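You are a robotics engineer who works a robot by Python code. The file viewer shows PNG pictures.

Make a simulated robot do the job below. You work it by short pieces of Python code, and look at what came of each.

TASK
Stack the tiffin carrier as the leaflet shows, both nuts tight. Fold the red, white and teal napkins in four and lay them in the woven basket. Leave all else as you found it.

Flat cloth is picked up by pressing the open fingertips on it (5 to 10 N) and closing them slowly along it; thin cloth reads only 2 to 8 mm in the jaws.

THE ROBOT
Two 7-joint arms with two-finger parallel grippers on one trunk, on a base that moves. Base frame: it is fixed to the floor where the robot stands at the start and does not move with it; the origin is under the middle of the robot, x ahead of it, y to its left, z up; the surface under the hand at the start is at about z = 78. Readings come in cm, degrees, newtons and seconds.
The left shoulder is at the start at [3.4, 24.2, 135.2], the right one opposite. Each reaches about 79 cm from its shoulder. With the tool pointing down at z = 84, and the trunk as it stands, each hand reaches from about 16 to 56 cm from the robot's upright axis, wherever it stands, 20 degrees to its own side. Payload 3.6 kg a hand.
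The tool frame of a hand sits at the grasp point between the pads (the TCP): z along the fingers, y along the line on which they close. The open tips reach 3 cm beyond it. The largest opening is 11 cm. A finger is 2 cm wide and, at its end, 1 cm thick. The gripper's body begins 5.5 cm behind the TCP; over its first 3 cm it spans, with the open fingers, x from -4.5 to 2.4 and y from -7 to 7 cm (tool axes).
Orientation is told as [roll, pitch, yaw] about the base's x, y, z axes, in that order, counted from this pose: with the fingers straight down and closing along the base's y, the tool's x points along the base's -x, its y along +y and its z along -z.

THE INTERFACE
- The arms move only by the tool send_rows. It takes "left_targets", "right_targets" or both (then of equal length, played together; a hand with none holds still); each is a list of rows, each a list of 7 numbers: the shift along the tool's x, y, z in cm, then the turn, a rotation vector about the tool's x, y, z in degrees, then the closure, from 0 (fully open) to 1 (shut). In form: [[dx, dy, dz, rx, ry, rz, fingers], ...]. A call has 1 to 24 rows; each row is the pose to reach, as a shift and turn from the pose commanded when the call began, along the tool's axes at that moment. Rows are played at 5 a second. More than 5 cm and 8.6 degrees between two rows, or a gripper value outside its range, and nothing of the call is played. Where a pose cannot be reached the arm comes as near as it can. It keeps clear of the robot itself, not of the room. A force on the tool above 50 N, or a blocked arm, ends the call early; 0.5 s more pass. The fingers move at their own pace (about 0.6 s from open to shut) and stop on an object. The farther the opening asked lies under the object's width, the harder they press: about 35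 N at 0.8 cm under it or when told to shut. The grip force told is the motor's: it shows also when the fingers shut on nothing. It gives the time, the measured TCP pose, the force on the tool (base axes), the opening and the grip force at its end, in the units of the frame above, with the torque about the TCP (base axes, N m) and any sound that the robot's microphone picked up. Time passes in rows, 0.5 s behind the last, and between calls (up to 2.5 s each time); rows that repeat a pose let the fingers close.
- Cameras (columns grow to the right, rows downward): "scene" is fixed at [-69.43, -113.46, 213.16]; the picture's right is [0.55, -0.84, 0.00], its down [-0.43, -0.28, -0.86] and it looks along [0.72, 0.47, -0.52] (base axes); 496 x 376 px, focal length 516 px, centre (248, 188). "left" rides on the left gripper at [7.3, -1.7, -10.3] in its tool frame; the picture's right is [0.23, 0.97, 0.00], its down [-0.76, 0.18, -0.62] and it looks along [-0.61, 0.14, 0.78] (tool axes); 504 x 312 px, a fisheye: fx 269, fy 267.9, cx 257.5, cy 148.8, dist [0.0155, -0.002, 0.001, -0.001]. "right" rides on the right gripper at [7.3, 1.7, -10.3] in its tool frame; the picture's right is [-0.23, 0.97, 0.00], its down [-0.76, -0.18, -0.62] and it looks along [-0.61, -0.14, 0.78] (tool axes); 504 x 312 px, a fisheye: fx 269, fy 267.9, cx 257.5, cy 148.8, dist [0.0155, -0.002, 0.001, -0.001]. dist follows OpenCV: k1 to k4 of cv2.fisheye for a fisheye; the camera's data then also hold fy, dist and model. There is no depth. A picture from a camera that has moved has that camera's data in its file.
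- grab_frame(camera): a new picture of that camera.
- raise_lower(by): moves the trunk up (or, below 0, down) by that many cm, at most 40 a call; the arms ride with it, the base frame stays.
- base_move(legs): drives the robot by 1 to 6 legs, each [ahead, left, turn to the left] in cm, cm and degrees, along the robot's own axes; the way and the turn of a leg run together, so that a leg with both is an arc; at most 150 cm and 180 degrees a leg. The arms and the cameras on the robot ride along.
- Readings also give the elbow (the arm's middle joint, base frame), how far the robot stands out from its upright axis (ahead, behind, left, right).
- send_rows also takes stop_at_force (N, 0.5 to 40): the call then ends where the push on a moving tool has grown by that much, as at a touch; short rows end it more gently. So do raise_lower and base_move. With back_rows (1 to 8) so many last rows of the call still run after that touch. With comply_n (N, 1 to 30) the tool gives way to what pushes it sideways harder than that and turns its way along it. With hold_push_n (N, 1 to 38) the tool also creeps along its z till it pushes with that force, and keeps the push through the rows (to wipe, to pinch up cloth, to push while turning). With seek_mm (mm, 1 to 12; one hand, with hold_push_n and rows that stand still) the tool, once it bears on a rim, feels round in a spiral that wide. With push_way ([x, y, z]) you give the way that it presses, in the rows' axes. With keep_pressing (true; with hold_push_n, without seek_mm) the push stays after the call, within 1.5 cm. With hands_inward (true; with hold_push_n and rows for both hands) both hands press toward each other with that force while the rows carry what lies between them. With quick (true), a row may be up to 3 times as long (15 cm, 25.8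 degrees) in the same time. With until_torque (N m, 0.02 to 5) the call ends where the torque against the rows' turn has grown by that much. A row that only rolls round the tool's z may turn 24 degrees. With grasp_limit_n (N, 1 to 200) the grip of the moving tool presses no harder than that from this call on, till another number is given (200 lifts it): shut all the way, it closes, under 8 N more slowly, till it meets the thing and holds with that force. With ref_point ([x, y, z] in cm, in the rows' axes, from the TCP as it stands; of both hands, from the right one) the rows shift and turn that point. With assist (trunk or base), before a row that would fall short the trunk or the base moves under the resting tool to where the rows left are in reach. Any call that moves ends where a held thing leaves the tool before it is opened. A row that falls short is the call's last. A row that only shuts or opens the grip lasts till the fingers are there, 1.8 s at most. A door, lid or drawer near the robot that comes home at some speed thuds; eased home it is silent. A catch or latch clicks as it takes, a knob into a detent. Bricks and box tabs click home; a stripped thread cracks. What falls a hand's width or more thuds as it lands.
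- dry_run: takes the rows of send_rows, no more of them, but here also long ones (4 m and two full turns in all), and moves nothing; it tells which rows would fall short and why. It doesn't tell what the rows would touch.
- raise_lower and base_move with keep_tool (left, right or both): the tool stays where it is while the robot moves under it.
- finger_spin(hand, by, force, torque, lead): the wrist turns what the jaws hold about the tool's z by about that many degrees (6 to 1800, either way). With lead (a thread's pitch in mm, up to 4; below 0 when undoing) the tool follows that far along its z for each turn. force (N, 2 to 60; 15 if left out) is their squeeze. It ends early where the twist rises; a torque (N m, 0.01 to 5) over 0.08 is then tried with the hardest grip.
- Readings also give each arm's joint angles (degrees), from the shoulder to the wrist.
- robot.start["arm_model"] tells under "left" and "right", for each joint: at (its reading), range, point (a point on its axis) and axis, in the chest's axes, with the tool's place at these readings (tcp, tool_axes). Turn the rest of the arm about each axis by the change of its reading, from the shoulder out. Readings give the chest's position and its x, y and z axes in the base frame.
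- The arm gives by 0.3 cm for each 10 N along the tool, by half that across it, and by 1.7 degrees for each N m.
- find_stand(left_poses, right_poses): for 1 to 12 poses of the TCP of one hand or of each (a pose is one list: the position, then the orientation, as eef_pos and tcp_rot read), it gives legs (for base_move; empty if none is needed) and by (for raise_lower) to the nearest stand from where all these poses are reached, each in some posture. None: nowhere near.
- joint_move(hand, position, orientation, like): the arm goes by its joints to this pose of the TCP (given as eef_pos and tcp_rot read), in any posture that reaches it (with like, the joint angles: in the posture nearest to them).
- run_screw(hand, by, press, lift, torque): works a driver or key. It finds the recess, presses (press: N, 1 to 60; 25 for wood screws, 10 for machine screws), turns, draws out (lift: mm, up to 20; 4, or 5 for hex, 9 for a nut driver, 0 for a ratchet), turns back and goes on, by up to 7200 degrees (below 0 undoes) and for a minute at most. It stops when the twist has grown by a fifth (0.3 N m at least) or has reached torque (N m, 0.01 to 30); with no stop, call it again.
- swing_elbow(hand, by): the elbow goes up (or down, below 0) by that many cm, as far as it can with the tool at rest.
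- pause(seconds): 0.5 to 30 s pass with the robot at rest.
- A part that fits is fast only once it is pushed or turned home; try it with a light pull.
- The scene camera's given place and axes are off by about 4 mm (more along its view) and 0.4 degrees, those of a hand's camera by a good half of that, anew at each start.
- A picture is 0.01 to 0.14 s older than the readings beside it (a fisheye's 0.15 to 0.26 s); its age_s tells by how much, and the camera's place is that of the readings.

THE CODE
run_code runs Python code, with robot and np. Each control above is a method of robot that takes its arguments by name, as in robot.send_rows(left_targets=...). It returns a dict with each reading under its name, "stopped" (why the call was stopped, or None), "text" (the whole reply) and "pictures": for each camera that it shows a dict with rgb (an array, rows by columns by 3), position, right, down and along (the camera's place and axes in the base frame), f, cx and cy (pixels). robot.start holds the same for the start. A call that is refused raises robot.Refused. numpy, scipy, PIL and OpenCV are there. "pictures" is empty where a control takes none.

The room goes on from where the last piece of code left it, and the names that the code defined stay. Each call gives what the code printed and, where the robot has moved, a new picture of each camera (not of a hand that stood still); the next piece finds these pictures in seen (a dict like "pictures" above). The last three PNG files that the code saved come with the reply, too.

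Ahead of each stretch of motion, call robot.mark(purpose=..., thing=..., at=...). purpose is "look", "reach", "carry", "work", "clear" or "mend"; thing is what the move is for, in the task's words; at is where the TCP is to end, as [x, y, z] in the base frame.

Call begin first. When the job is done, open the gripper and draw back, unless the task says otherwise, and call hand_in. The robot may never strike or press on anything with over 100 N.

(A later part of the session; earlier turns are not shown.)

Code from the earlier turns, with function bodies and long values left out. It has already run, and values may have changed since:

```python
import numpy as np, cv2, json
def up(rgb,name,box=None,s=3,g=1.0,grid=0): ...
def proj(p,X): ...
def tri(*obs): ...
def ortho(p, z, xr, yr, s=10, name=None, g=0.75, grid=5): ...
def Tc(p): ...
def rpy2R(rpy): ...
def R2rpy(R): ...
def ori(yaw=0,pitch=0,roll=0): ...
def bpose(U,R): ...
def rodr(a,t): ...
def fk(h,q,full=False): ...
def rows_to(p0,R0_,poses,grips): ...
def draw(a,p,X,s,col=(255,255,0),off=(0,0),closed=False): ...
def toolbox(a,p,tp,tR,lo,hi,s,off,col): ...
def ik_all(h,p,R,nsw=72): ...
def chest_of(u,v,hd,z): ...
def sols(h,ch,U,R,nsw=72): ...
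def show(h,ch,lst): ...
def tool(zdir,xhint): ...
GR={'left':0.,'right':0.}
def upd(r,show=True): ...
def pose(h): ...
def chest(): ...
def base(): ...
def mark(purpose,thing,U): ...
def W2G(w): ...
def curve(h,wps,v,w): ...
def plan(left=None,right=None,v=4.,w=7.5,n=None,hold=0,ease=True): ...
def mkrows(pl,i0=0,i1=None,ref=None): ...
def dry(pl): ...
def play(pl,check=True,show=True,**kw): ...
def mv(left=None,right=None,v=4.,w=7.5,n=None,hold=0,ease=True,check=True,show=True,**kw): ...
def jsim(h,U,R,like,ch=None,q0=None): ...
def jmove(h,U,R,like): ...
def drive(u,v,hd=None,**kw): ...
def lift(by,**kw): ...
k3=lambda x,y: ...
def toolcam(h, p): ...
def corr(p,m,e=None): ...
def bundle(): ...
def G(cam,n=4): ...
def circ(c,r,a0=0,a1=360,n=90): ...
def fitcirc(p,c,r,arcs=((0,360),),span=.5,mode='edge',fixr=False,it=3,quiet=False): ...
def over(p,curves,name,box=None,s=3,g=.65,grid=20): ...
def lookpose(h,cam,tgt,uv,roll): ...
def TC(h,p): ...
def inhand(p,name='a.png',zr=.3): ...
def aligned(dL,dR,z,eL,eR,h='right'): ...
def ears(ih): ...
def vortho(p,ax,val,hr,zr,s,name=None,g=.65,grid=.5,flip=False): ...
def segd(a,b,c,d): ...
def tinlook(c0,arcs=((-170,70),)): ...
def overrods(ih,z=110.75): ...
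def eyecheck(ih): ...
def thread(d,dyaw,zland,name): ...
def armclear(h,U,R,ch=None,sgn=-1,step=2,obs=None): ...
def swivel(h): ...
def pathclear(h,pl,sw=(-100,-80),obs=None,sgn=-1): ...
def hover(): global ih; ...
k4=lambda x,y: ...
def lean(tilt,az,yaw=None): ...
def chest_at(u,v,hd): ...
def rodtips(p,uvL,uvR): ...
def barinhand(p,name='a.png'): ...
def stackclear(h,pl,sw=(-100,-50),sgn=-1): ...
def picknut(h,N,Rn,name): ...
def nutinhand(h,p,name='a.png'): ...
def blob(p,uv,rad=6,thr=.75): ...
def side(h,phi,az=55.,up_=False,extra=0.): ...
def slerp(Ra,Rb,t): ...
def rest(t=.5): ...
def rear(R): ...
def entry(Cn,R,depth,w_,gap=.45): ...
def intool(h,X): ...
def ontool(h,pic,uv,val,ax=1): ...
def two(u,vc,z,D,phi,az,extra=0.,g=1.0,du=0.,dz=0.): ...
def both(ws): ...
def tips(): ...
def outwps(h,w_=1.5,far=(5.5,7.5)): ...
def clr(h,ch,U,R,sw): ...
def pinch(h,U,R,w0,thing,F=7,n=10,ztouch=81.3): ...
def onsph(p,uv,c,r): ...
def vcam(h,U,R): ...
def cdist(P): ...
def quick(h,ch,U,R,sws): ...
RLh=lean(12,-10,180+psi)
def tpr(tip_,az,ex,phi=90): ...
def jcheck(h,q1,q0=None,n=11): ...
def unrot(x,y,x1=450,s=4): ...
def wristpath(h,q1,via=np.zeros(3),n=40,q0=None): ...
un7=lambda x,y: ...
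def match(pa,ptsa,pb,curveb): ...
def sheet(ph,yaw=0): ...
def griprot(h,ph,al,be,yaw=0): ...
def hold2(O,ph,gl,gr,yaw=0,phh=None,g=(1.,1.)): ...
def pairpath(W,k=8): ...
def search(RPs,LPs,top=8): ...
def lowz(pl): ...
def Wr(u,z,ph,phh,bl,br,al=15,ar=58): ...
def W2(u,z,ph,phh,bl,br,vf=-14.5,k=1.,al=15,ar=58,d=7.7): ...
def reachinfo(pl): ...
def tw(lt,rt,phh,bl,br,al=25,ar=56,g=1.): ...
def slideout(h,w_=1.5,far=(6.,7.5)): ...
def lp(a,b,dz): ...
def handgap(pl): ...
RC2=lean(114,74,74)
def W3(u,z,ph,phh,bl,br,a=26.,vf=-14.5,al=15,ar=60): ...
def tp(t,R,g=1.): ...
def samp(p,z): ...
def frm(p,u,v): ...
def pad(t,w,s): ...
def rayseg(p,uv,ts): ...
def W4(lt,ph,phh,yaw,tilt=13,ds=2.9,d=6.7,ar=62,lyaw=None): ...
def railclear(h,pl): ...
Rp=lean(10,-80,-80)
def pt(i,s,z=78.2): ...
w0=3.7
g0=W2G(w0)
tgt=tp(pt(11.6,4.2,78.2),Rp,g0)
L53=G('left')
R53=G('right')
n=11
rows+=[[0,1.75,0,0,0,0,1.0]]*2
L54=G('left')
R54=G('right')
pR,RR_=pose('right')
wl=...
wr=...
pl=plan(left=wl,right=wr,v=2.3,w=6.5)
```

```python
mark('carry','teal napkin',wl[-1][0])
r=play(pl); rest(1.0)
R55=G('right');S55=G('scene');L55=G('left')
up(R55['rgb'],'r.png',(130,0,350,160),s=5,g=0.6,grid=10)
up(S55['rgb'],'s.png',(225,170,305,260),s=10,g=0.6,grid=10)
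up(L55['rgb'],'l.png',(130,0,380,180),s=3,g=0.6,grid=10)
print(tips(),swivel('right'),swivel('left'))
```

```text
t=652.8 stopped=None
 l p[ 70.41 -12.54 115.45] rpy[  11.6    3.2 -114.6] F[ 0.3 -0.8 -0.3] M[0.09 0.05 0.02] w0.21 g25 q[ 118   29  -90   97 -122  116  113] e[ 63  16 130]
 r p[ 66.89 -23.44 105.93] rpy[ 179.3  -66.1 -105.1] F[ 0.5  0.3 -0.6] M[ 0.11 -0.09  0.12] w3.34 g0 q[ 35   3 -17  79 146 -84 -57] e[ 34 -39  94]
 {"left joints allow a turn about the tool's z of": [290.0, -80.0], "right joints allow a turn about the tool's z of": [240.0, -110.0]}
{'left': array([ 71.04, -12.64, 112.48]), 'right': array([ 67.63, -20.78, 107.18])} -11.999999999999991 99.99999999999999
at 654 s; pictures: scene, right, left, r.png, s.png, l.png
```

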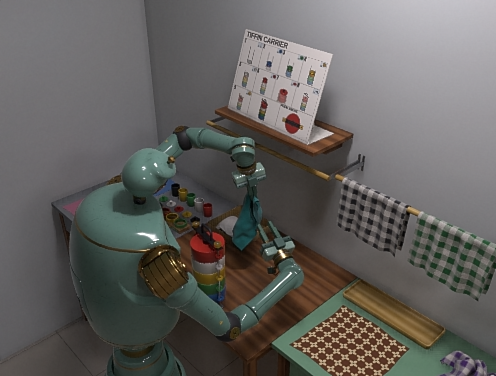

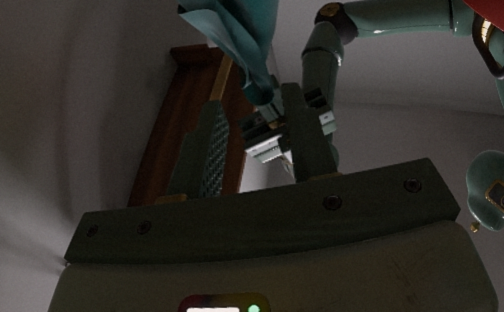

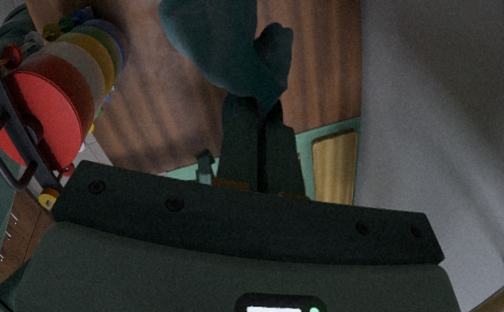

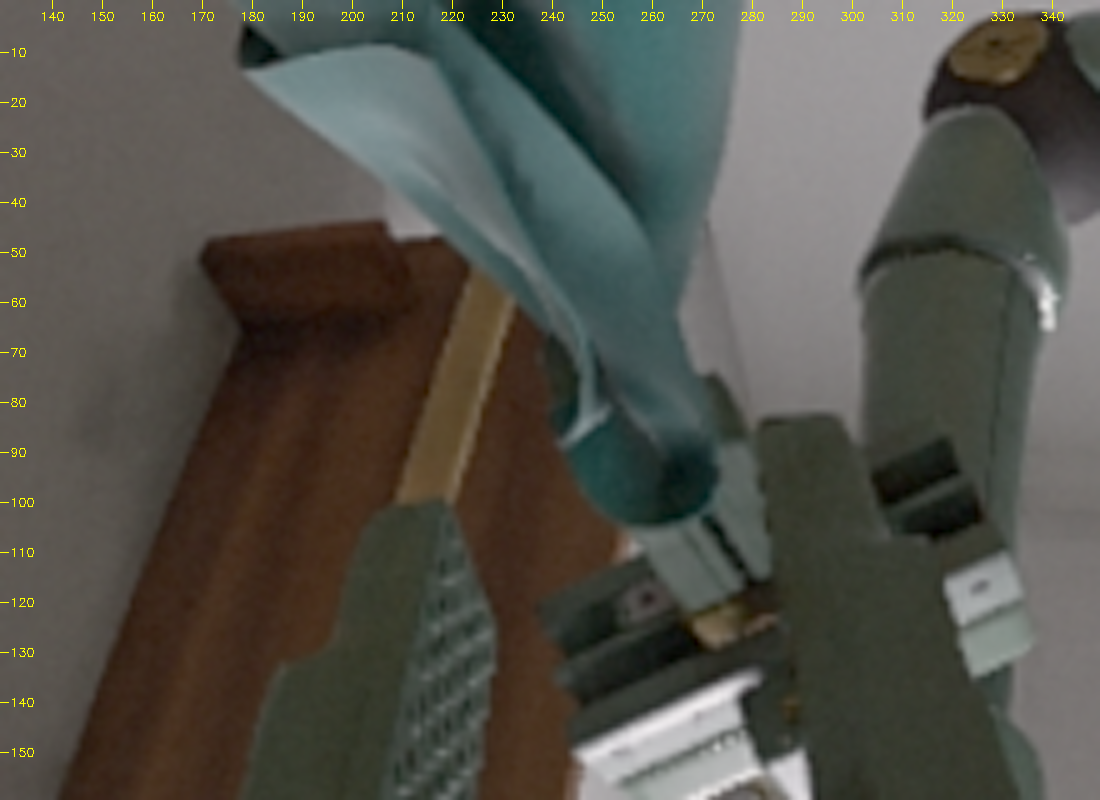

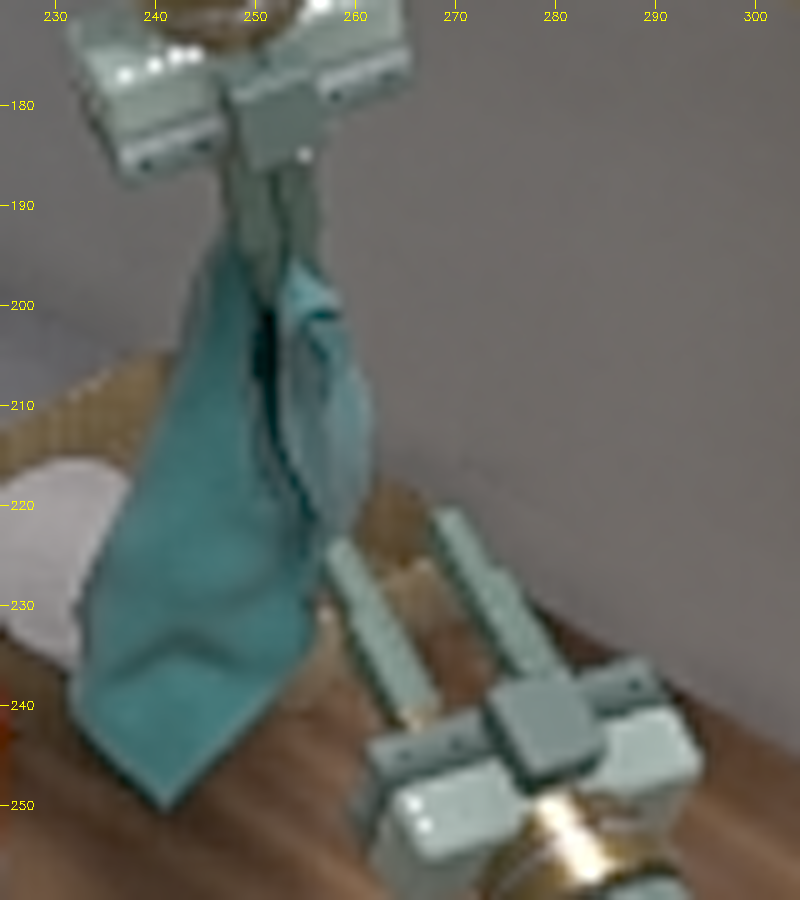

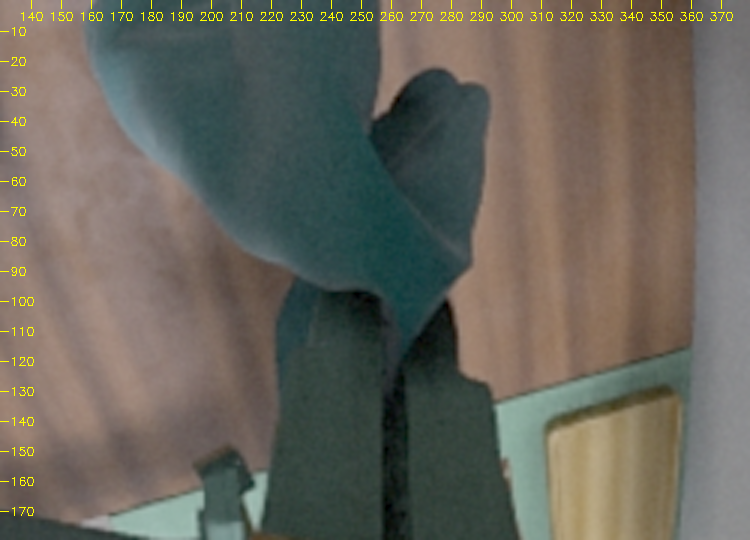

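```python
R55=G('right',8);S55=G('scene',10)
up(R55['rgb'],'r.png',(170,0,290,115),s=10,g=0.55,grid=10)
up(S55['rgb'],'s.png',(242,190,272,232),s=26,g=0.6,grid=5)
for uv in [(216,10),(178,13),(232,38),(246,66),(250,81),(260,104),(258,45),(272,92)]:
    P=rayseg(R55,uv,[17,19,21,23,25]); print(uv,np.round(P,1).tolist(),np.round([proj(S55,x) for x in P],1).tolist())
```

```text
(216, 10) [[70.0, -15.9, 103.7], [70.8, -14.4, 104.7], [71.6, -12.9, 105.7], [72.4, -11.3, 106.7], [73.2, -9.8, 107.7]] [[258.4, 221.7], [257.0, 216.9], [255.7, 212.2], [254.4, 207.5], [253.0, 202.8]]
(178, 13) [[72.0, -16.7, 103.0], [73.1, -15.3, 103.9], [74.1, -13.8, 104.8], [75.2, -12.4, 105.7], [76.2, -10.9, 106.7]] [[263.7, 222.0], [263.0, 217.3], [262.2, 212.6], [261.5, 208.0], [260.7, 203.4]]
(232, 38) [[69.3, -16.8, 105.4], [70.0, -15.3, 106.6], [70.7, -13.9, 107.8], [71.4, -12.5, 109.0], [72.1, -11.0, 110.2]] [[258.7, 219.7], [257.3, 214.6], [256.0, 209.6], [254.6, 204.6], [253.3, 199.7]]
(246, 66) [[68.6, -17.8, 106.9], [69.2, -16.5, 108.3], [69.8, -15.2, 109.7], [70.4, -13.9, 111.0], [71.1, -12.6, 112.4]] [[259.3, 218.2], [258.0, 213.0], [256.7, 207.7], [255.4, 202.5], [254.2, 197.3]]
(250, 81) [[68.3, -18.5, 107.6], [68.9, -17.3, 109.1], [69.5, -16.0, 110.5], [70.1, -14.8, 112.0], [70.8, -13.6, 113.4]] [[260.2, 217.7], [259.0, 212.3], [257.8, 206.9], [256.6, 201.6], [255.4, 196.3]]
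(260, 104) [[67.7, -19.5, 108.6], [68.3, -18.4, 110.2], [68.8, -17.3, 111.8], [69.3, -16.2, 113.4], [69.9, -15.1, 114.9]] [[261.1, 217.1], [260.0, 211.6], [258.9, 206.2], [257.8, 200.7], [256.7, 195.3]]
(258, 45) [[67.8, -16.8, 106.1], [68.3, -15.3, 107.4], [68.9, -13.9, 108.7], [69.4, -12.5, 110.0], [70.0, -11.0, 111.3]] [[255.7, 219.6], [254.0, 214.5], [252.4, 209.5], [250.7, 204.4], [249.0, 199.4]]
(272, 92) [[67.0, -18.8, 108.3], [67.5, -17.6, 109.9], [67.9, -16.4, 111.4], [68.4, -15.2, 112.9], [68.8, -14.0, 114.5]] [[258.2, 217.8], [256.8, 212.4], [255.3, 207.0], [253.9, 201.7], [252.5, 196.3]]
at 654 s; pictures: r.png, s.png
```

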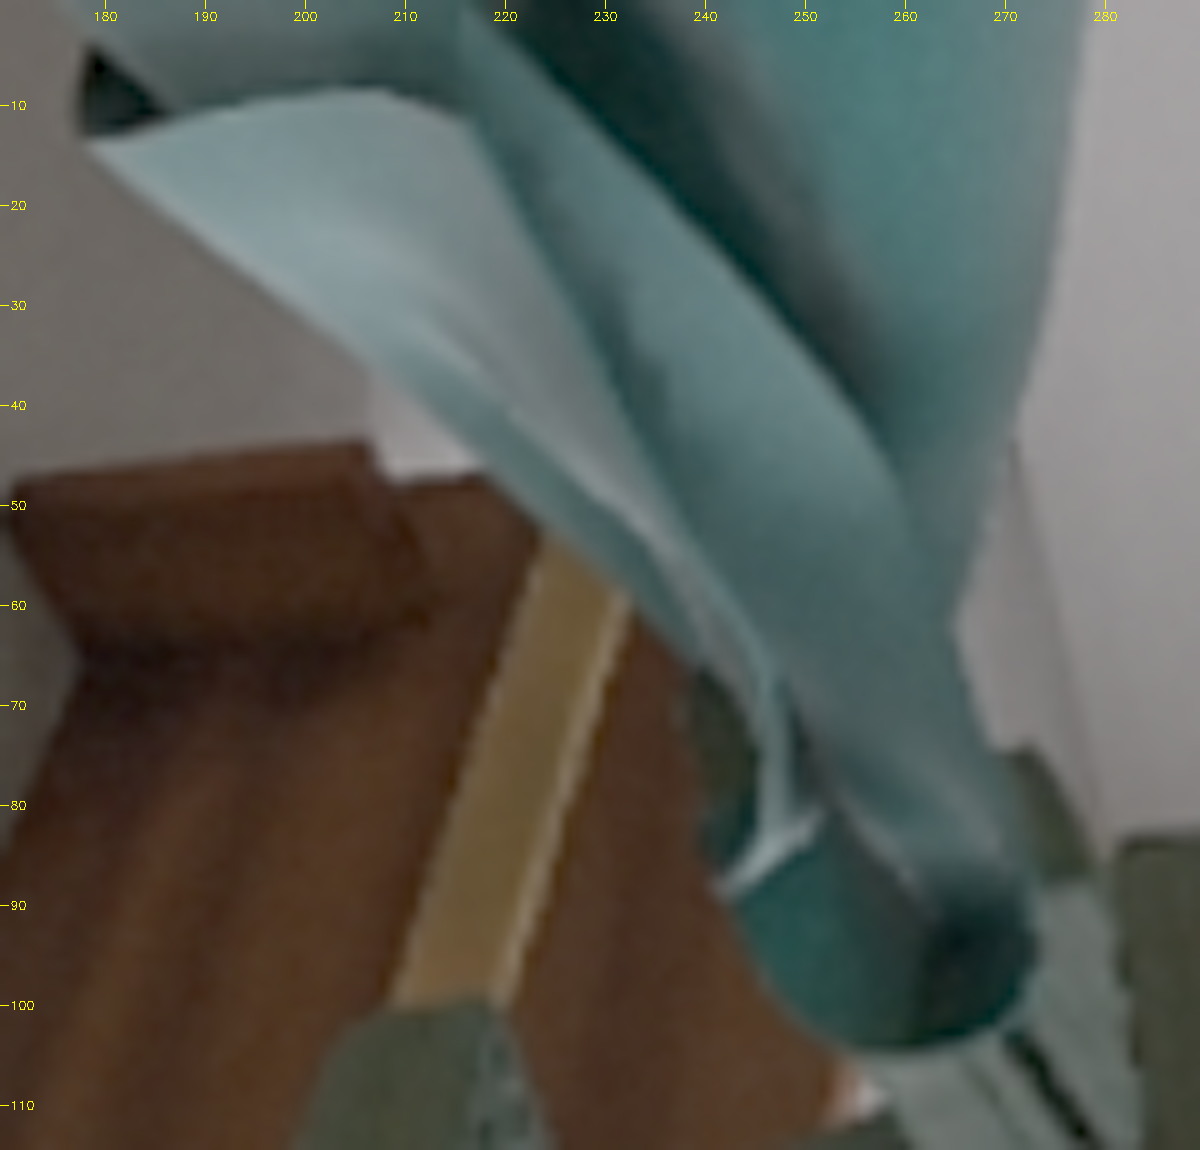

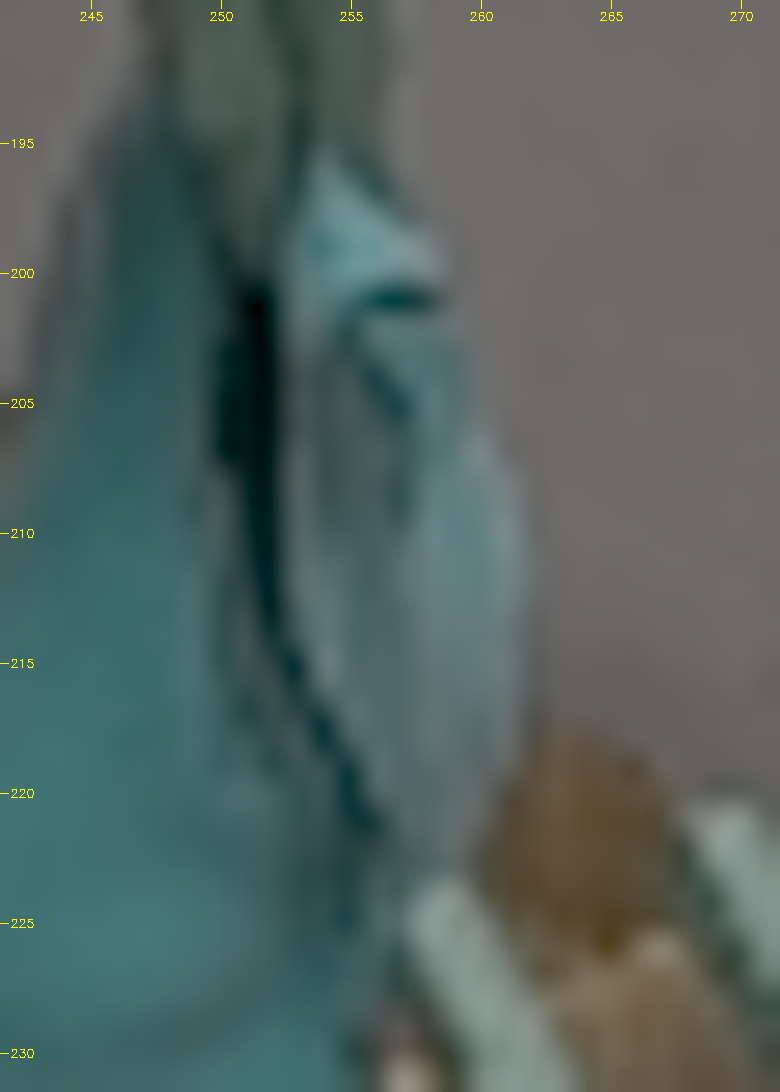

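```python
Rz=rodr(np.array([0,0,1.]),np.radians(31)); RL3=Rz@pose('left')[1]
tl=tips()['left']+[-1.4,-.2,0]
pl=plan(left=[tp(tl,RL3)],w=5.0); print(len(pl['left']),dry(pl)); railclear('left',pl); stackclear('left',pl,(85,110),0)
mark('carry','teal napkin',pl['left'][-1][0])
r=play(pl); rest(1.0)
R56=G('right',8);S56=G('scene',10)
up(R56['rgb'],'r.png',(170,0,310,115),s=8,g=0.55,grid=10)
up(S56['rgb'],'s.png',(232,188,276,250),s=18,g=0.6,grid=5)
print(tips())
```

```text
8 every row is in reach
  left rail [5.1, 5.3, 5.5, 5.7, 5.9, 6.0, 6.1, 6.1]
  arm/wrist/body: 18.1/22.7/15.0 18.0/22.6/14.7 17.9/22.5/14.6 17.8/22.3/14.5 17.7/22.3/14.5 17.6/22.2/14.5 17.5/22.1/14.5 17.4/22.1/14.4
t=655.7 stopped=None
 l p[ 69.05 -13.08 115.48] rpy[ 11.7   3.5 -83.8] F[ 0.1 -0.5 -0.3] M[ 0.07  0.02 -0.02] w0.21 g24 q[ 118   24  -91   95 -126  125  141] e[ 63  14 130]
 r p[ 66.88 -23.42 105.96] rpy[ 179.1  -66.1 -105. ] F[ 0.4 -0.  -0.6] M[ 0.11 -0.09  0.1 ] w3.34 g0 q[ 35   3 -17  79 146 -84 -57] e[ 34 -39  94]
 {"left joints allow a turn about the tool's z of": [320.0, -50.0]}
{'left': array([ 69.63, -12.89, 112.49]), 'right': array([ 67.63, -20.78, 107.18])}
at 657 s; pictures: scene, left, r.png, s.png
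```

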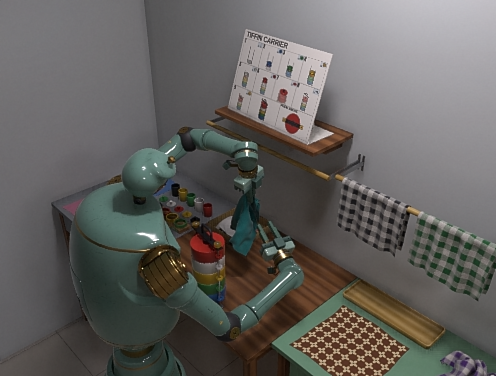

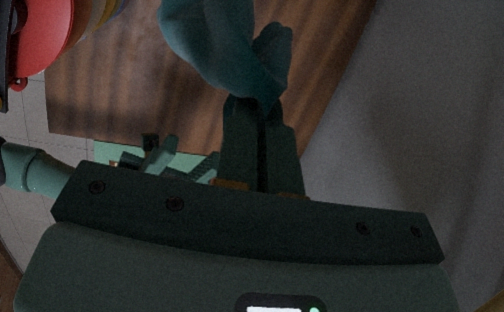

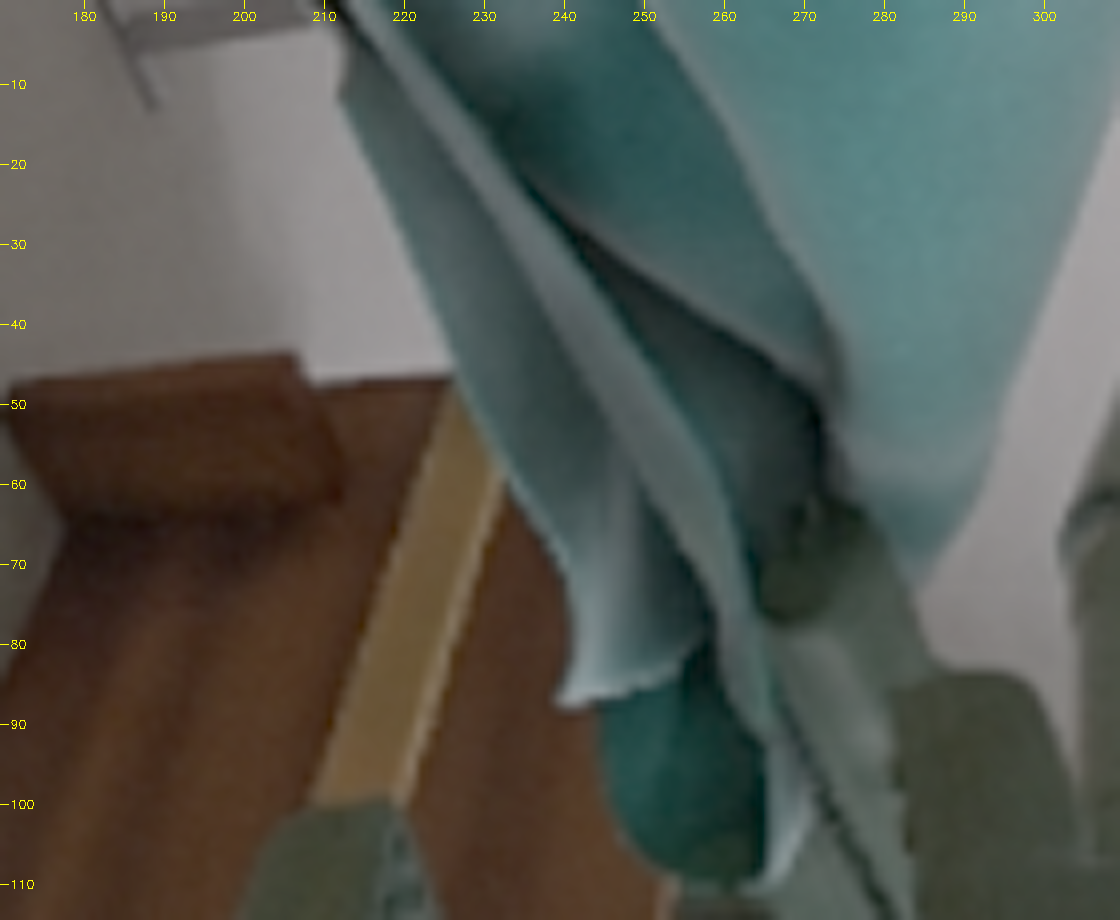

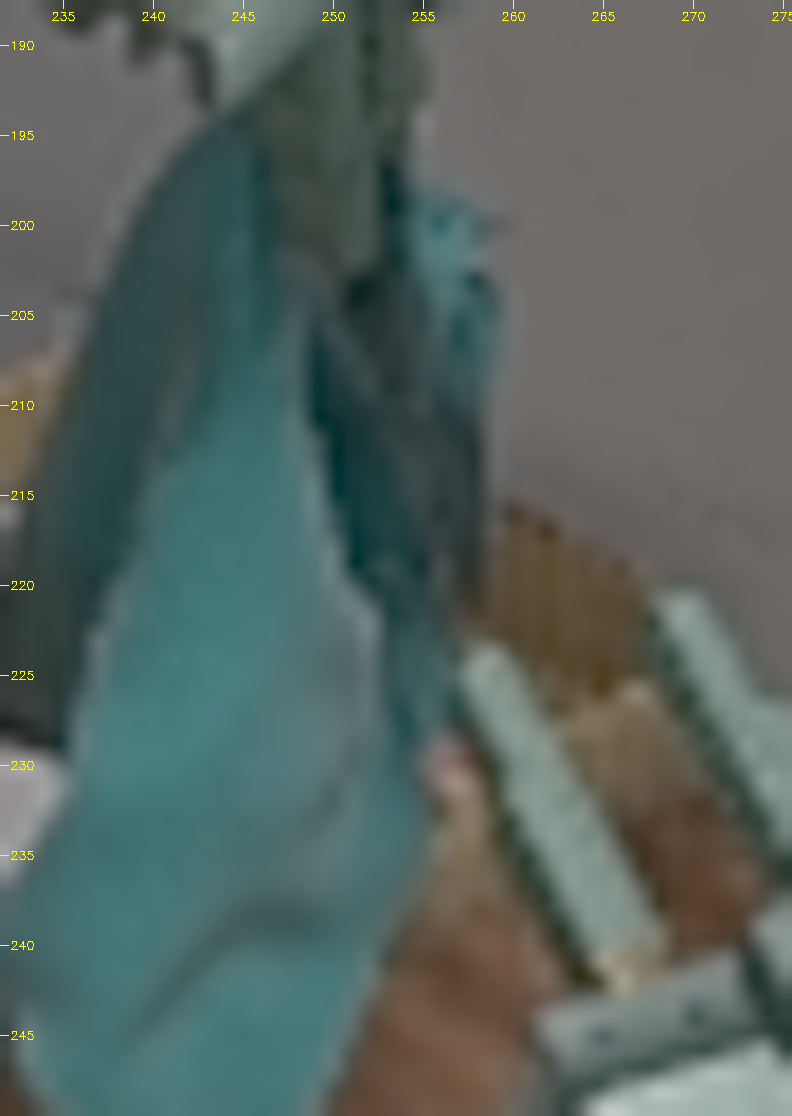

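```python
pN,RN=pose('left'); tOld=np.array([71.04,-12.64,112.48]); tNew=tips()['left']
def moved(p,Rz,a,b):
    q=dict(p); q['position']=Rz@(np.asarray(p['position'])-a)+b
    for k in('right','down','along'): q[k]=Rz@np.asarray(p[k])
    return q
R55m=moved(R55,Rz,tOld,tNew)
print('far corner',tri((R55m,(217,12)),(R56,(212,11))))
print('kink',tri((R55m,(246,81)),(R56,(239,88))))
print('far hem'); match(R56,[(241,78),(240,70),(232,57),(224,38),(217,22),(212,11)],R55m,[(246,82),(246,66),(240,56),(232,38),(224,23),(217,12)])
print('near hem'); match(R56,[(265,105),(266,90),(263,72),(259,56),(250,42),(238,26),(228,13),(218,1)],R55m,[(268,101),(273,94),(269,77),(263,60),(258,45),(249,33),(240,24),(230,13),(218,2)])
print('loop'); match(R56,[(265,105),(258,110),(248,104),(244,90)],R55m,[(273,94),(270,100),(260,104),(250,101),(244,93),(242,88),(251,81)])
```

```text
far corner (array([ 70.43, -15.74, 104.04]), [[-1.0, -1.8], [0.5, 2.0]])
kink (array([ 70.35, -16.58, 110.48]), [[0.9, 1.2], [-0.3, -1.5]])
far hem
[241  78] [ 70.14 -16.09 110.05] 0.2 [246.  74.]
[240  70] [ 69.96 -16.09 109.12] 0.0 [245.  64.]
[232  57] [ 70.11 -16.18 107.64] 0.2 [238.  52.]
[224  38] [ 70.2  -16.05 105.96] 0.3 [230.  34.]
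[217  22] [ 70.33 -15.84 104.73] 0.2 [221.  19.]
[212  11] [ 70.43 -15.74 104.04] 5.3 [217.  12.]
near hem
[265 105] [ 68.67 -16.77 112.68] 0.3 [273.  93.]
[266  90] [ 68.48 -16.07 111.57] 0.0 [269.  78.]
[263  72] [ 68.47 -15.59 109.97] 0.0 [263.  60.]
[259  56] [ 68.48 -15.39 108.43] 0.2 [258.  45.]
[250  42] [ 68.84 -15.31 107.11] 0.2 [249.  33.]
[238  26] [ 69.37 -15.14 105.74] 0.2 [236.  20.]
[228  13] [ 69.77 -15.04 104.67] 0.0 [226.   9.]
[218   1] [ 70.09 -15.13 103.73] 5.2 [218.   2.]
loop
[265 105] [ 69.97 -13.85 116.83] 0.0 [257. 103.]
[258 110] [ 69.04 -17.53 112.28] 0.0 [271.  98.]
[248 104] [ 70.51 -16.01 113.62] 0.1 [252. 102.]
[244  90] [ 70.83 -15.13 112.76] 0.0 [243.  90.]
at 657 s; pictures: none, as the robot has not moved
```

```python
print('lobe'); match(R56,[(270,47),(255,37),(243,29),(235,22)],S56,[(248,202),(251,207),(253,211),(254.5,216),(256,221)])
RC3=lean(114,65,65); f3=RC3[:,2]
tE=np.array([69.92,-14.45,109.3]); tG=np.array([70.35,-14.2,105.9])
wps=[tp(tE-3.6*f3,RC3,W2G(3.3)),tp(tE,RC3,W2G(3.1)),tp(tE+[.05,0,-.5],RC3,W2G(1.4)),tp(tG,RC3,W2G(1.2))]
pl=plan(right=wps,v=1.2); print(len(pl['right']),dry(pl))
handgap(dict(left=[(*pose('left'),1.0)]*len(pl['right']),right=pl['right'])); stackclear('right',pl,(-25,0),0)
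mark('reach','teal napkin',wps[-1][0])
r=play(pl); rest(.6)
R57=G('right');S57=G('scene')
up(R57['rgb'],'r.png',(130,0,350,200),s=5,g=0.5,grid=10)
up(S57['rgb'],'s.png',(225,180,295,260),s=11,g=0.6,grid=10)
print(tips())
```

```text
lobe
[270  47] [ 68.72 -11.7  110.98] 0.8 [248. 202.]
[255  37] [ 69.42 -12.56 108.98] 0.0 [251. 207.]
[243  29] [ 69.79 -13.36 107.39] 1.3 [253. 211.]
[235  22] [ 70.33 -12.93 106.92] 2.8 [253. 211.]
11 every row is in reach
 hand gap [7.7, 6.7, 5.6, 4.6, 3.3, 2.3, 2.1, 2.7, 3.6, 4.8, 5.4]
  arm/wrist/body: 12.5/17.3/10.7 11.7/15.8/9.6 10.8/14.3/8.7 9.9/13.1/8.0 9.0/12.4/7.7 8.2/11.9/7.6 8.0/11.9/7.6 8.0/11.9/7.7 8.0/11.9/7.8 7.9/12.0/7.9 7.8/12.0/7.9
t=659.4 stopped=None
 l p[ 69.05 -13.12 115.42] rpy[ 11.7   3.4 -83.9] F[ 0.2 -0.5  0.1] M[ 0.05  0.03 -0.02] w0.21 g25 q[ 118   24  -91   95 -126  125  141] e[ 63  14 130]
 r p[ 69.27 -16.72 104.7 ] rpy[-179.4  -65.7 -115.6] F[ 0.5  0.2 -0.1] M[ 0.07 -0.07  0.1 ] w1.09 g0 q[ 31  -8 -18  80 131 -72 -67] e[ 33 -33  93]
 {"right joints allow a turn about the tool's z of": [260.0, -40.0]}
{'left': array([ 69.63, -12.88, 112.5 ]), 'right': array([ 70.42, -14.23, 105.96])}
at 660 s; pictures: scene, right, r.png, s.png
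```

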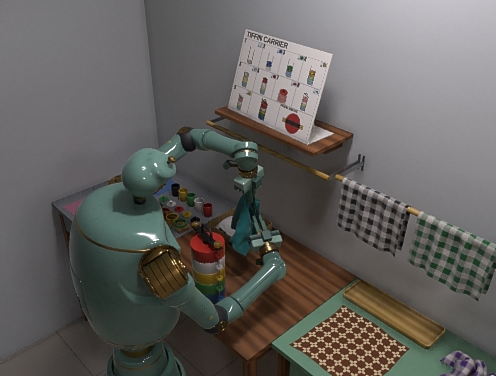

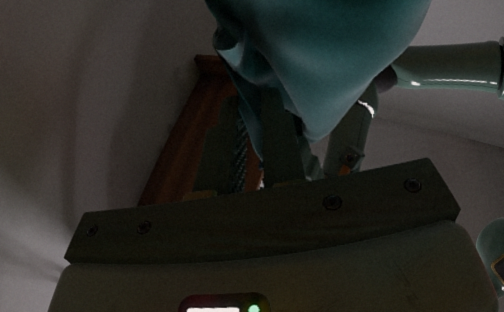

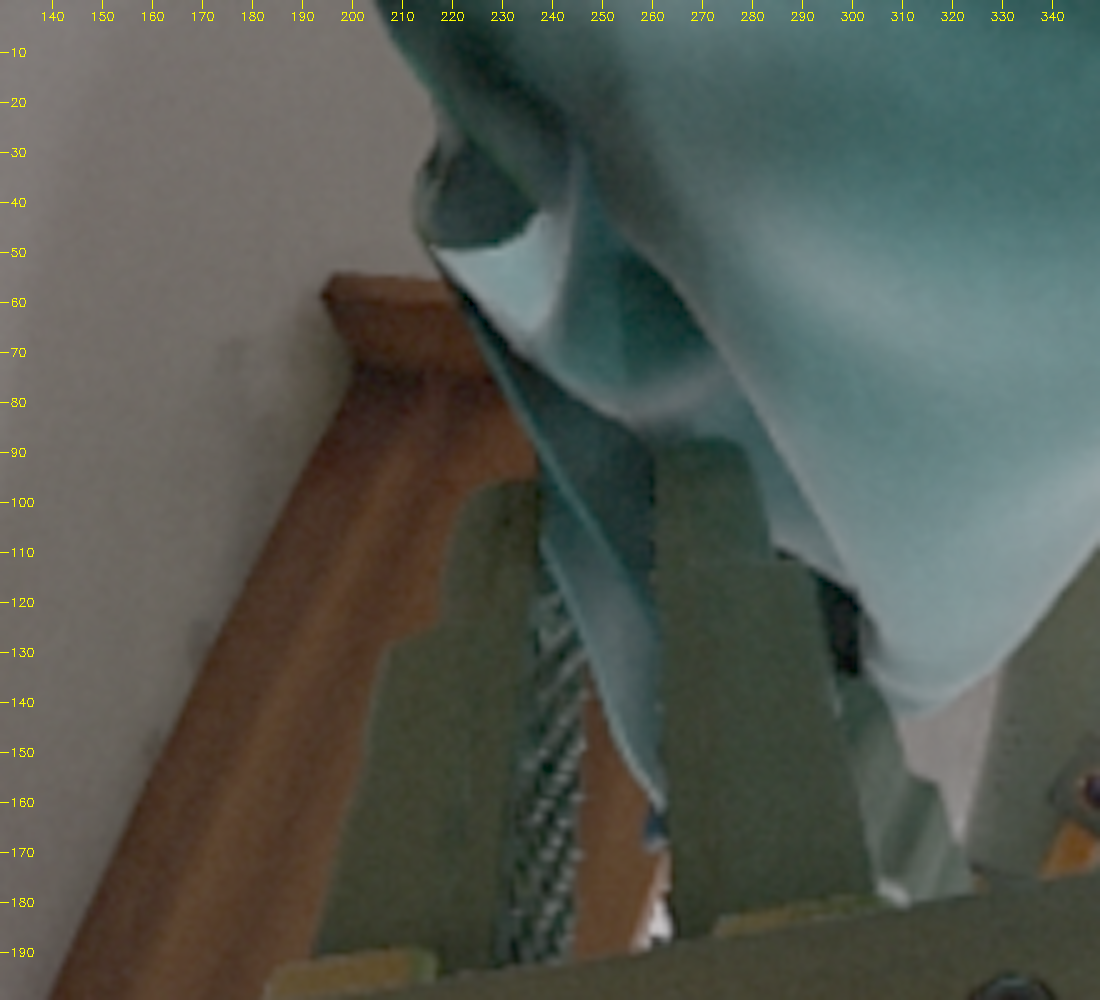

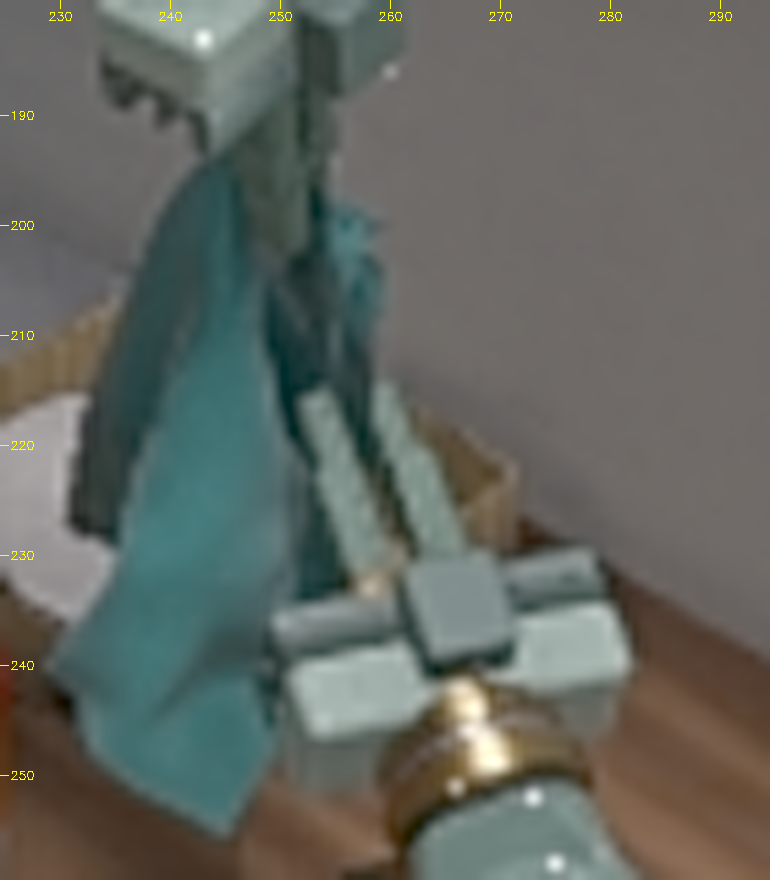

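```python
for uv,ys in [((238,107),(-.55,-.4,-.2)),((236,87),(-.55,-.3,0)),((247,135),(-.3,0)),((261,127),(.3,.5)),((250,107),(-.1,.1,.3))]:
    print(uv,[ontool('right',R57,uv,y_).tolist() for y_ in ys])
tG2=tips()['right']+[-.05,.15,.4]
mark('reach','teal napkin',tG2-3*f3)
r=mv(right=[tp(tG2,RC3,W2G(.9)),tp(tG2,RC3,1.0)],n=3,ease=False,hold=2)
R58=G('right');S58=G('scene')
up(R58['rgb'],'r.png',(180,20,320,170),s=7,g=0.45,grid=10)
t_=tips(); print(t_,np.linalg.norm(t_['left']-t_['right']))
```

```text
(238, 107) [[0.84, -0.55, 1.82], [1.22, -0.4, 1.1], [1.73, -0.2, 0.14]]
(236, 87) [[1.47, -0.55, 2.92], [2.05, -0.3, 1.61], [2.74, 0.0, 0.05]]
(247, 135) [[-0.16, -0.3, 0.61], [0.83, 0.0, -0.82]]
(261, 127) [[-0.71, 0.3, 1.91], [0.25, 0.5, 0.45]]
(250, 107) [[0.19, -0.1, 2.73], [0.88, 0.1, 1.47], [1.56, 0.3, 0.22]]
t=661.3 stopped=None
 l p[ 69.04 -13.12 115.43] rpy[ 11.7   3.4 -83.9] F[ 0.2 -0.4 -0.1] M[ 0.05  0.02 -0.02] w0.21 g24 q[ 118   24  -91   95 -126  125  141] e[ 63  14 130]
 r p[ 69.21 -16.53 105.11] rpy[ 179.9  -66.3 -115. ] F[ 0.4  0.2 -0.3] M[ 0.1  -0.06  0.1 ] w0.22 g35 q[ 31  -7 -18  81 129 -71 -66] e[ 33 -33  93]
 {"right joints allow a turn about the tool's z of": [260.0, -40.0]}
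{'left': array([ 69.63, -12.88, 112.5 ]), 'right': array([ 70.37, -14.04, 106.32])} 6.3313189779065855
at 661 s; pictures: scene, right, r.png
```

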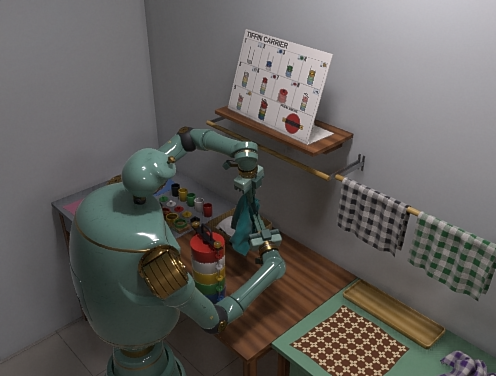

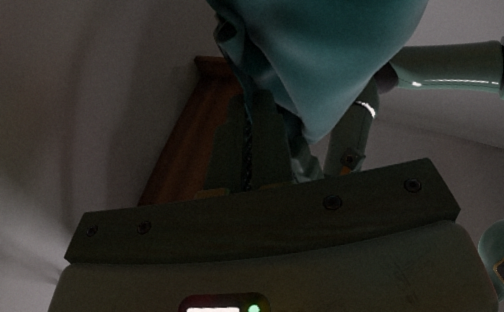

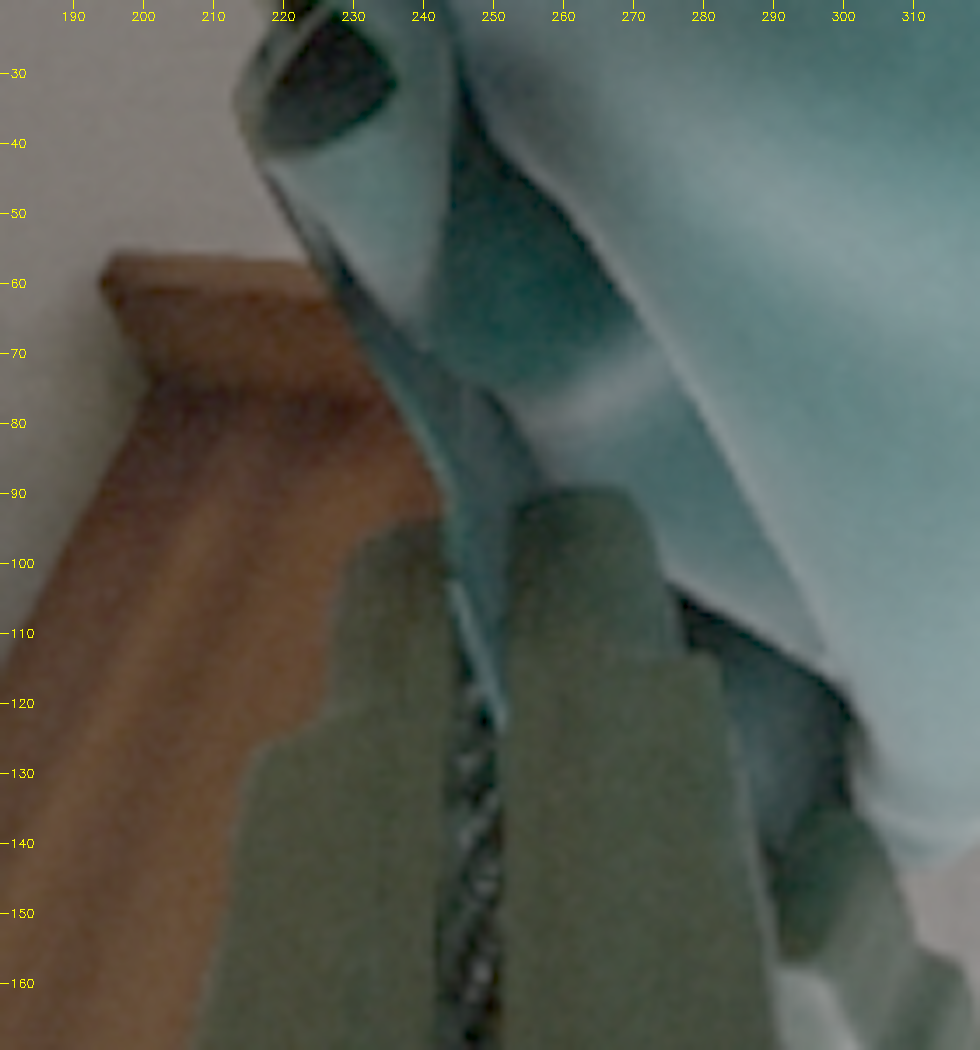

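```python
sL,tL,dW=4.2,3.2,6.2; A=27
Wh=W3(64.5,109.5,84,76,12,11,A,al=8)
ws=pairpath(Wh); pl=plan(**both(ws),v=2.2,w=5.5); print(len(pl['left']),dry(pl)); handgap(pl); railclear('left',pl); railclear('right',pl); reachinfo(pl)
stackclear('left',pl,(40,105),0); stackclear('right',pl,(-60,-5),0)
Wl=[Wh,W3(64.1,107,85,76,13,11,A,al=8),W3(64.4,104.3,88,76,15,10,A,al=8),W3(68.7,103.1,100,84,12,10,A,al=8),W3(73.5,100.6,112,85,14,12,A,al=9),W3(77.2,97.7,114,66,14,12,A,al=13),W3(79,94.1,104,47,22,20,A-2,al=18),W3(77.8,91.3,86,33,32,29,A-3,al=22)]
p2={h:[w[h] for w in Wl] for h in('left','right')}
print('landing'); handgap(p2); reachinfo(p2); lowz(p2); railclear('right',p2); stackclear('left',p2,(30,100),0); stackclear('right',p2,(-70,-20),0)
show('left',chest(),[('W%d'%i,w['left'][0],w['left'][1]) for i,w in enumerate(Wl)])
show('right',chest(),[('W%d'%i,w['right'][0],w['right'][1]) for i,w in enumerate(Wl)])
```

```text
17 every row is in reach
 hand gap [5.0, 5.0, 5.0, 4.9, 5.0, 5.0, 5.0, 5.0, 5.0, 5.1, 5.1, 5.0, 5.0, 4.9, 4.8, 4.8, 4.8]
  left rail [6.3, 6.5, 6.7, 6.8, 6.9, 7.1, 7.5, 8.0, 8.7, 9.5, 9.7, 10.2, 10.9, 12.0, 13.3, 14.8, 15.4]
  right rail [22.1, 21.3, 20.5, 19.6, 18.8, 18.0, 17.1, 16.0, 14.9, 13.9, 13.1, 12.3, 11.7, 11.0, 10.0, 9.2, 9.0]
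  left reach [44.0, 42.6, 41.2, 39.9, 38.8, 37.7, 36.8, 36.1, 35.5, 35.2, 35.1, 35.2, 35.5, 36.1, 36.9, 38.0, 38.4]
  right reach [49.1, 48.4, 47.8, 47.3, 46.9, 46.5, 46.3, 46.1, 46.0, 46.0, 46.1, 46.2, 46.3, 46.5, 46.7, 47.0, 47.1]
  arm/wrist/body: 16.4/21.9/14.1 15.5/21.7/13.6 14.4/21.1/13.1 15.2/20.5/12.6 14.0/19.8/12.1 12.6/19.2/11.7 13.5/18.6/11.3 14.3/18.1/11.0 15.0/17.6/10.8 15.3/17.1/10.4 15.3/16.7/9.6 15.2/15.9/8.7 15.0/15.3/7.9 14.9/14.8/7.2 14.8/14.5/6.6 14.7/14.3/6.3 14.7/14.1/6.2
  arm/wrist/body: 9.9/12.6/8.1 11.1/13.9/8.6 12.2/15.1/9.2 13.1/16.1/9.9 13.8/17.0/10.5 14.3/17.7/10.7 14.7/18.4/11.0 15.0/19.1/11.3 15.0/19.7/11.6 14.9/20.4/11.9 14.7/20.9/12.2 14.3/21.4/12.5 13.7/21.9/12.7 15.5/22.2/12.9 17.0/22.5/13.1 16.3/22.7/13.2 18.1/22.7/13.2
landing
 hand gap [4.8, 4.7, 4.7, 4.8, 4.7, 4.6, 4.4, 4.3]
  left reach [38.4, 39.1, 40.8, 44.0, 49.1, 50.5, 52.0, 51.3]
  right reach [47.1, 46.3, 46.0, 52.6, 58.2, 55.7, 55.0, 53.5]
  left lowest body z [97.7, 95.2, 92.6, 91.2, 89.2, 87.8, 87.1, 86.9]
  right lowest body z [113.3, 110.8, 108.0, 106.8, 104.2, 101.0, 95.8, 92.4]
  right rail [9.0, 10.6, 12.2, 6.4, 4.0, 7.9, 12.4, 14.4]
  arm/wrist/body: 13.6/14.1/6.2 13.2/13.4/5.0 13.2/13.6/5.1 14.2/16.1/8.2 14.5/20.1/12.5 14.0/21.2/14.9 13.0/21.8/17.3 12.5/20.0/17.4
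  arm/wrist/body: 18.1/22.7/13.2 15.5/20.8/11.4 15.0/19.1/10.2 14.4/22.7/14.3 11.2/26.0/18.2 11.6/22.9/18.2 11.5/20.7/19.2 11.2/18.3/18.5
W0        | n35 m 32 q[  28   10   -3  112  116 -102  -26] e[48 14 92] | n35 m 32 q[  28   10   -3  112 -127  102   90] e[48 14 92]
W1        | n34 m 34 q[ 26  13  -6 110 116 -96 -33] e[47 16 92] | n34 m 34 q[  26   13   -6  110 -122   96   89] e[47 16 92]
W2        | n31 m 38 q[ 26  17 -10 106 119 -93 -40] e[47 17 92] | n31 m 38 q[  26   17  -10  106 -117   93   85] e[47 17 92]
W3        | n30 m 42 q[ 29  20 -14  97 122 -86 -42] e[49 18 94] | n31 m 47 q[ 32  27 -22  97 -97  76  91] e[50 21 95]
W4        | n32 m 39 q[ 36  16 -11  82 125 -96 -44] e[51 15 95] | n33 m 62 q[ 53  40 -55  82 -61  62  76] e[ 57  24 103]
W5        | n35 m 44 q[ 40  21 -20  77 120 -85 -67] e[53 17 97] | n36 m 65 q[ 69  42 -81  77 -41  49  53] e[ 60  24 109]
W6        | n38 m 48 q[ 46  25 -31  72 115 -78 -83] e[56 18 99] | n37 m 62 q[ 71  39 -82  72 -55  48  48] e[ 61  22 109]
W7        | n37 m 53 q[ 53  30 -48  74 109 -67 -88] e[ 57  19 102] | n34 m 60 q[ 72  37 -83  74 -74  45  56] e[ 61  21 109]
W0        | n19 m 30 q[  80   16  -50   89  134 -125   -3] e[ 44 -48 113] | n24 m 49 q[107  26 -90  89 -87  86 101] e[ 42 -52 125]
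W1        | n20 m 33 q[  77   17  -51   91  131 -123   -5] e[ 43 -49 111] | n23 m 49 q[105  26 -91  91 -88  83 102] e[ 42 -53 123]
W2        | n22 m 39 q[  71   16  -47   92  125 -124   -6] e[ 42 -48 108] | n23 m 50 q[102  27 -92  92 -89  79 103] e[ 42 -53 122]
W3        | n20 m 33 q[  79   10  -54   70  130 -124  -14] e[ 45 -45 112] | n23 m 39 q[100  16 -92  70 -87  92  90] e[ 45 -48 121]
W4        | n27 m 24 q[  89    1  -69   41  137 -115  -35] e[ 48 -41 116] | n29 m 26 q[ 95   3 -88  41 -96 105  72] e[ 48 -41 119]
W5        | n29 m 33 q[ 92  10 -89  56 131 -78 -55] e[ 46 -45 117] | n29 m 33 q[ 92  10 -89  56 -93  78  81] e[ 46 -45 117]
W6        | n30 m 34 q[ 88  11 -91  60 118 -62 -66] e[ 46 -46 115] | n27 m 34 q[ 88  11 -91  60 -96  62  80] e[ 46 -46 115]
W7        | n32 m 37 q[ 85  14 -92  66 106 -55 -67] e[ 45 -47 113] | n26 m 37 q[  85   14  -92   66 -103   55   84] e[ 45 -47 113]
at 661 s; pictures: scene
```

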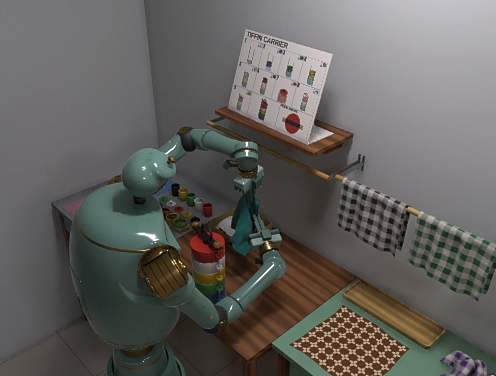

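```python
mark('work','teal napkin',Wh['left'][0])
r=play(pl); rest(1.0)
R59=G('right');S59=G('scene',8);L59=G('left')
up(R59['rgb'],'r.png',(60,0,400,200),s=3,g=0.55,grid=20)
up(S59['rgb'],'s.png',(215,195,305,295),s=9,g=0.6,grid=10)
up(L59['rgb'],'l.png',None,s=2,g=0.6,grid=20)
print(tips(),swivel('left'),swivel('right'))
```

```text
t=665.3 stopped=None
 l p[ 65.48 -14.83 105.97] rpy[  49.7  -74.3 -150.3] F[ 2.9 -2.6  0.8] M[-0.07  0.1  -0.42] w0.21 g25 q[ 46  46 -43 112 -77  49 101] e[ 55  28 103]
 r p[ 64.56 -24.73 110.65] rpy[ -5.4 -28.9  98. ] F[ 0.5  0.8 -1.5] M[ 0.05  0.05 -0.02] w0.22 g35 q[  85   20  -58   89  134 -115   -9] e[ 43 -50 115]
 {"left joints allow a turn about the tool's z of": [270.0, -170.0], "right joints allow a turn about the tool's z of": [220.0, -190.0]}
{'left': array([ 64.99, -17.73, 105.43]), 'right': array([ 64.65, -23.25, 108.03])} 59.999999999999986 -63.999999999999986
at 667 s; pictures: scene, right, left, r.png, s.png, l.png
```

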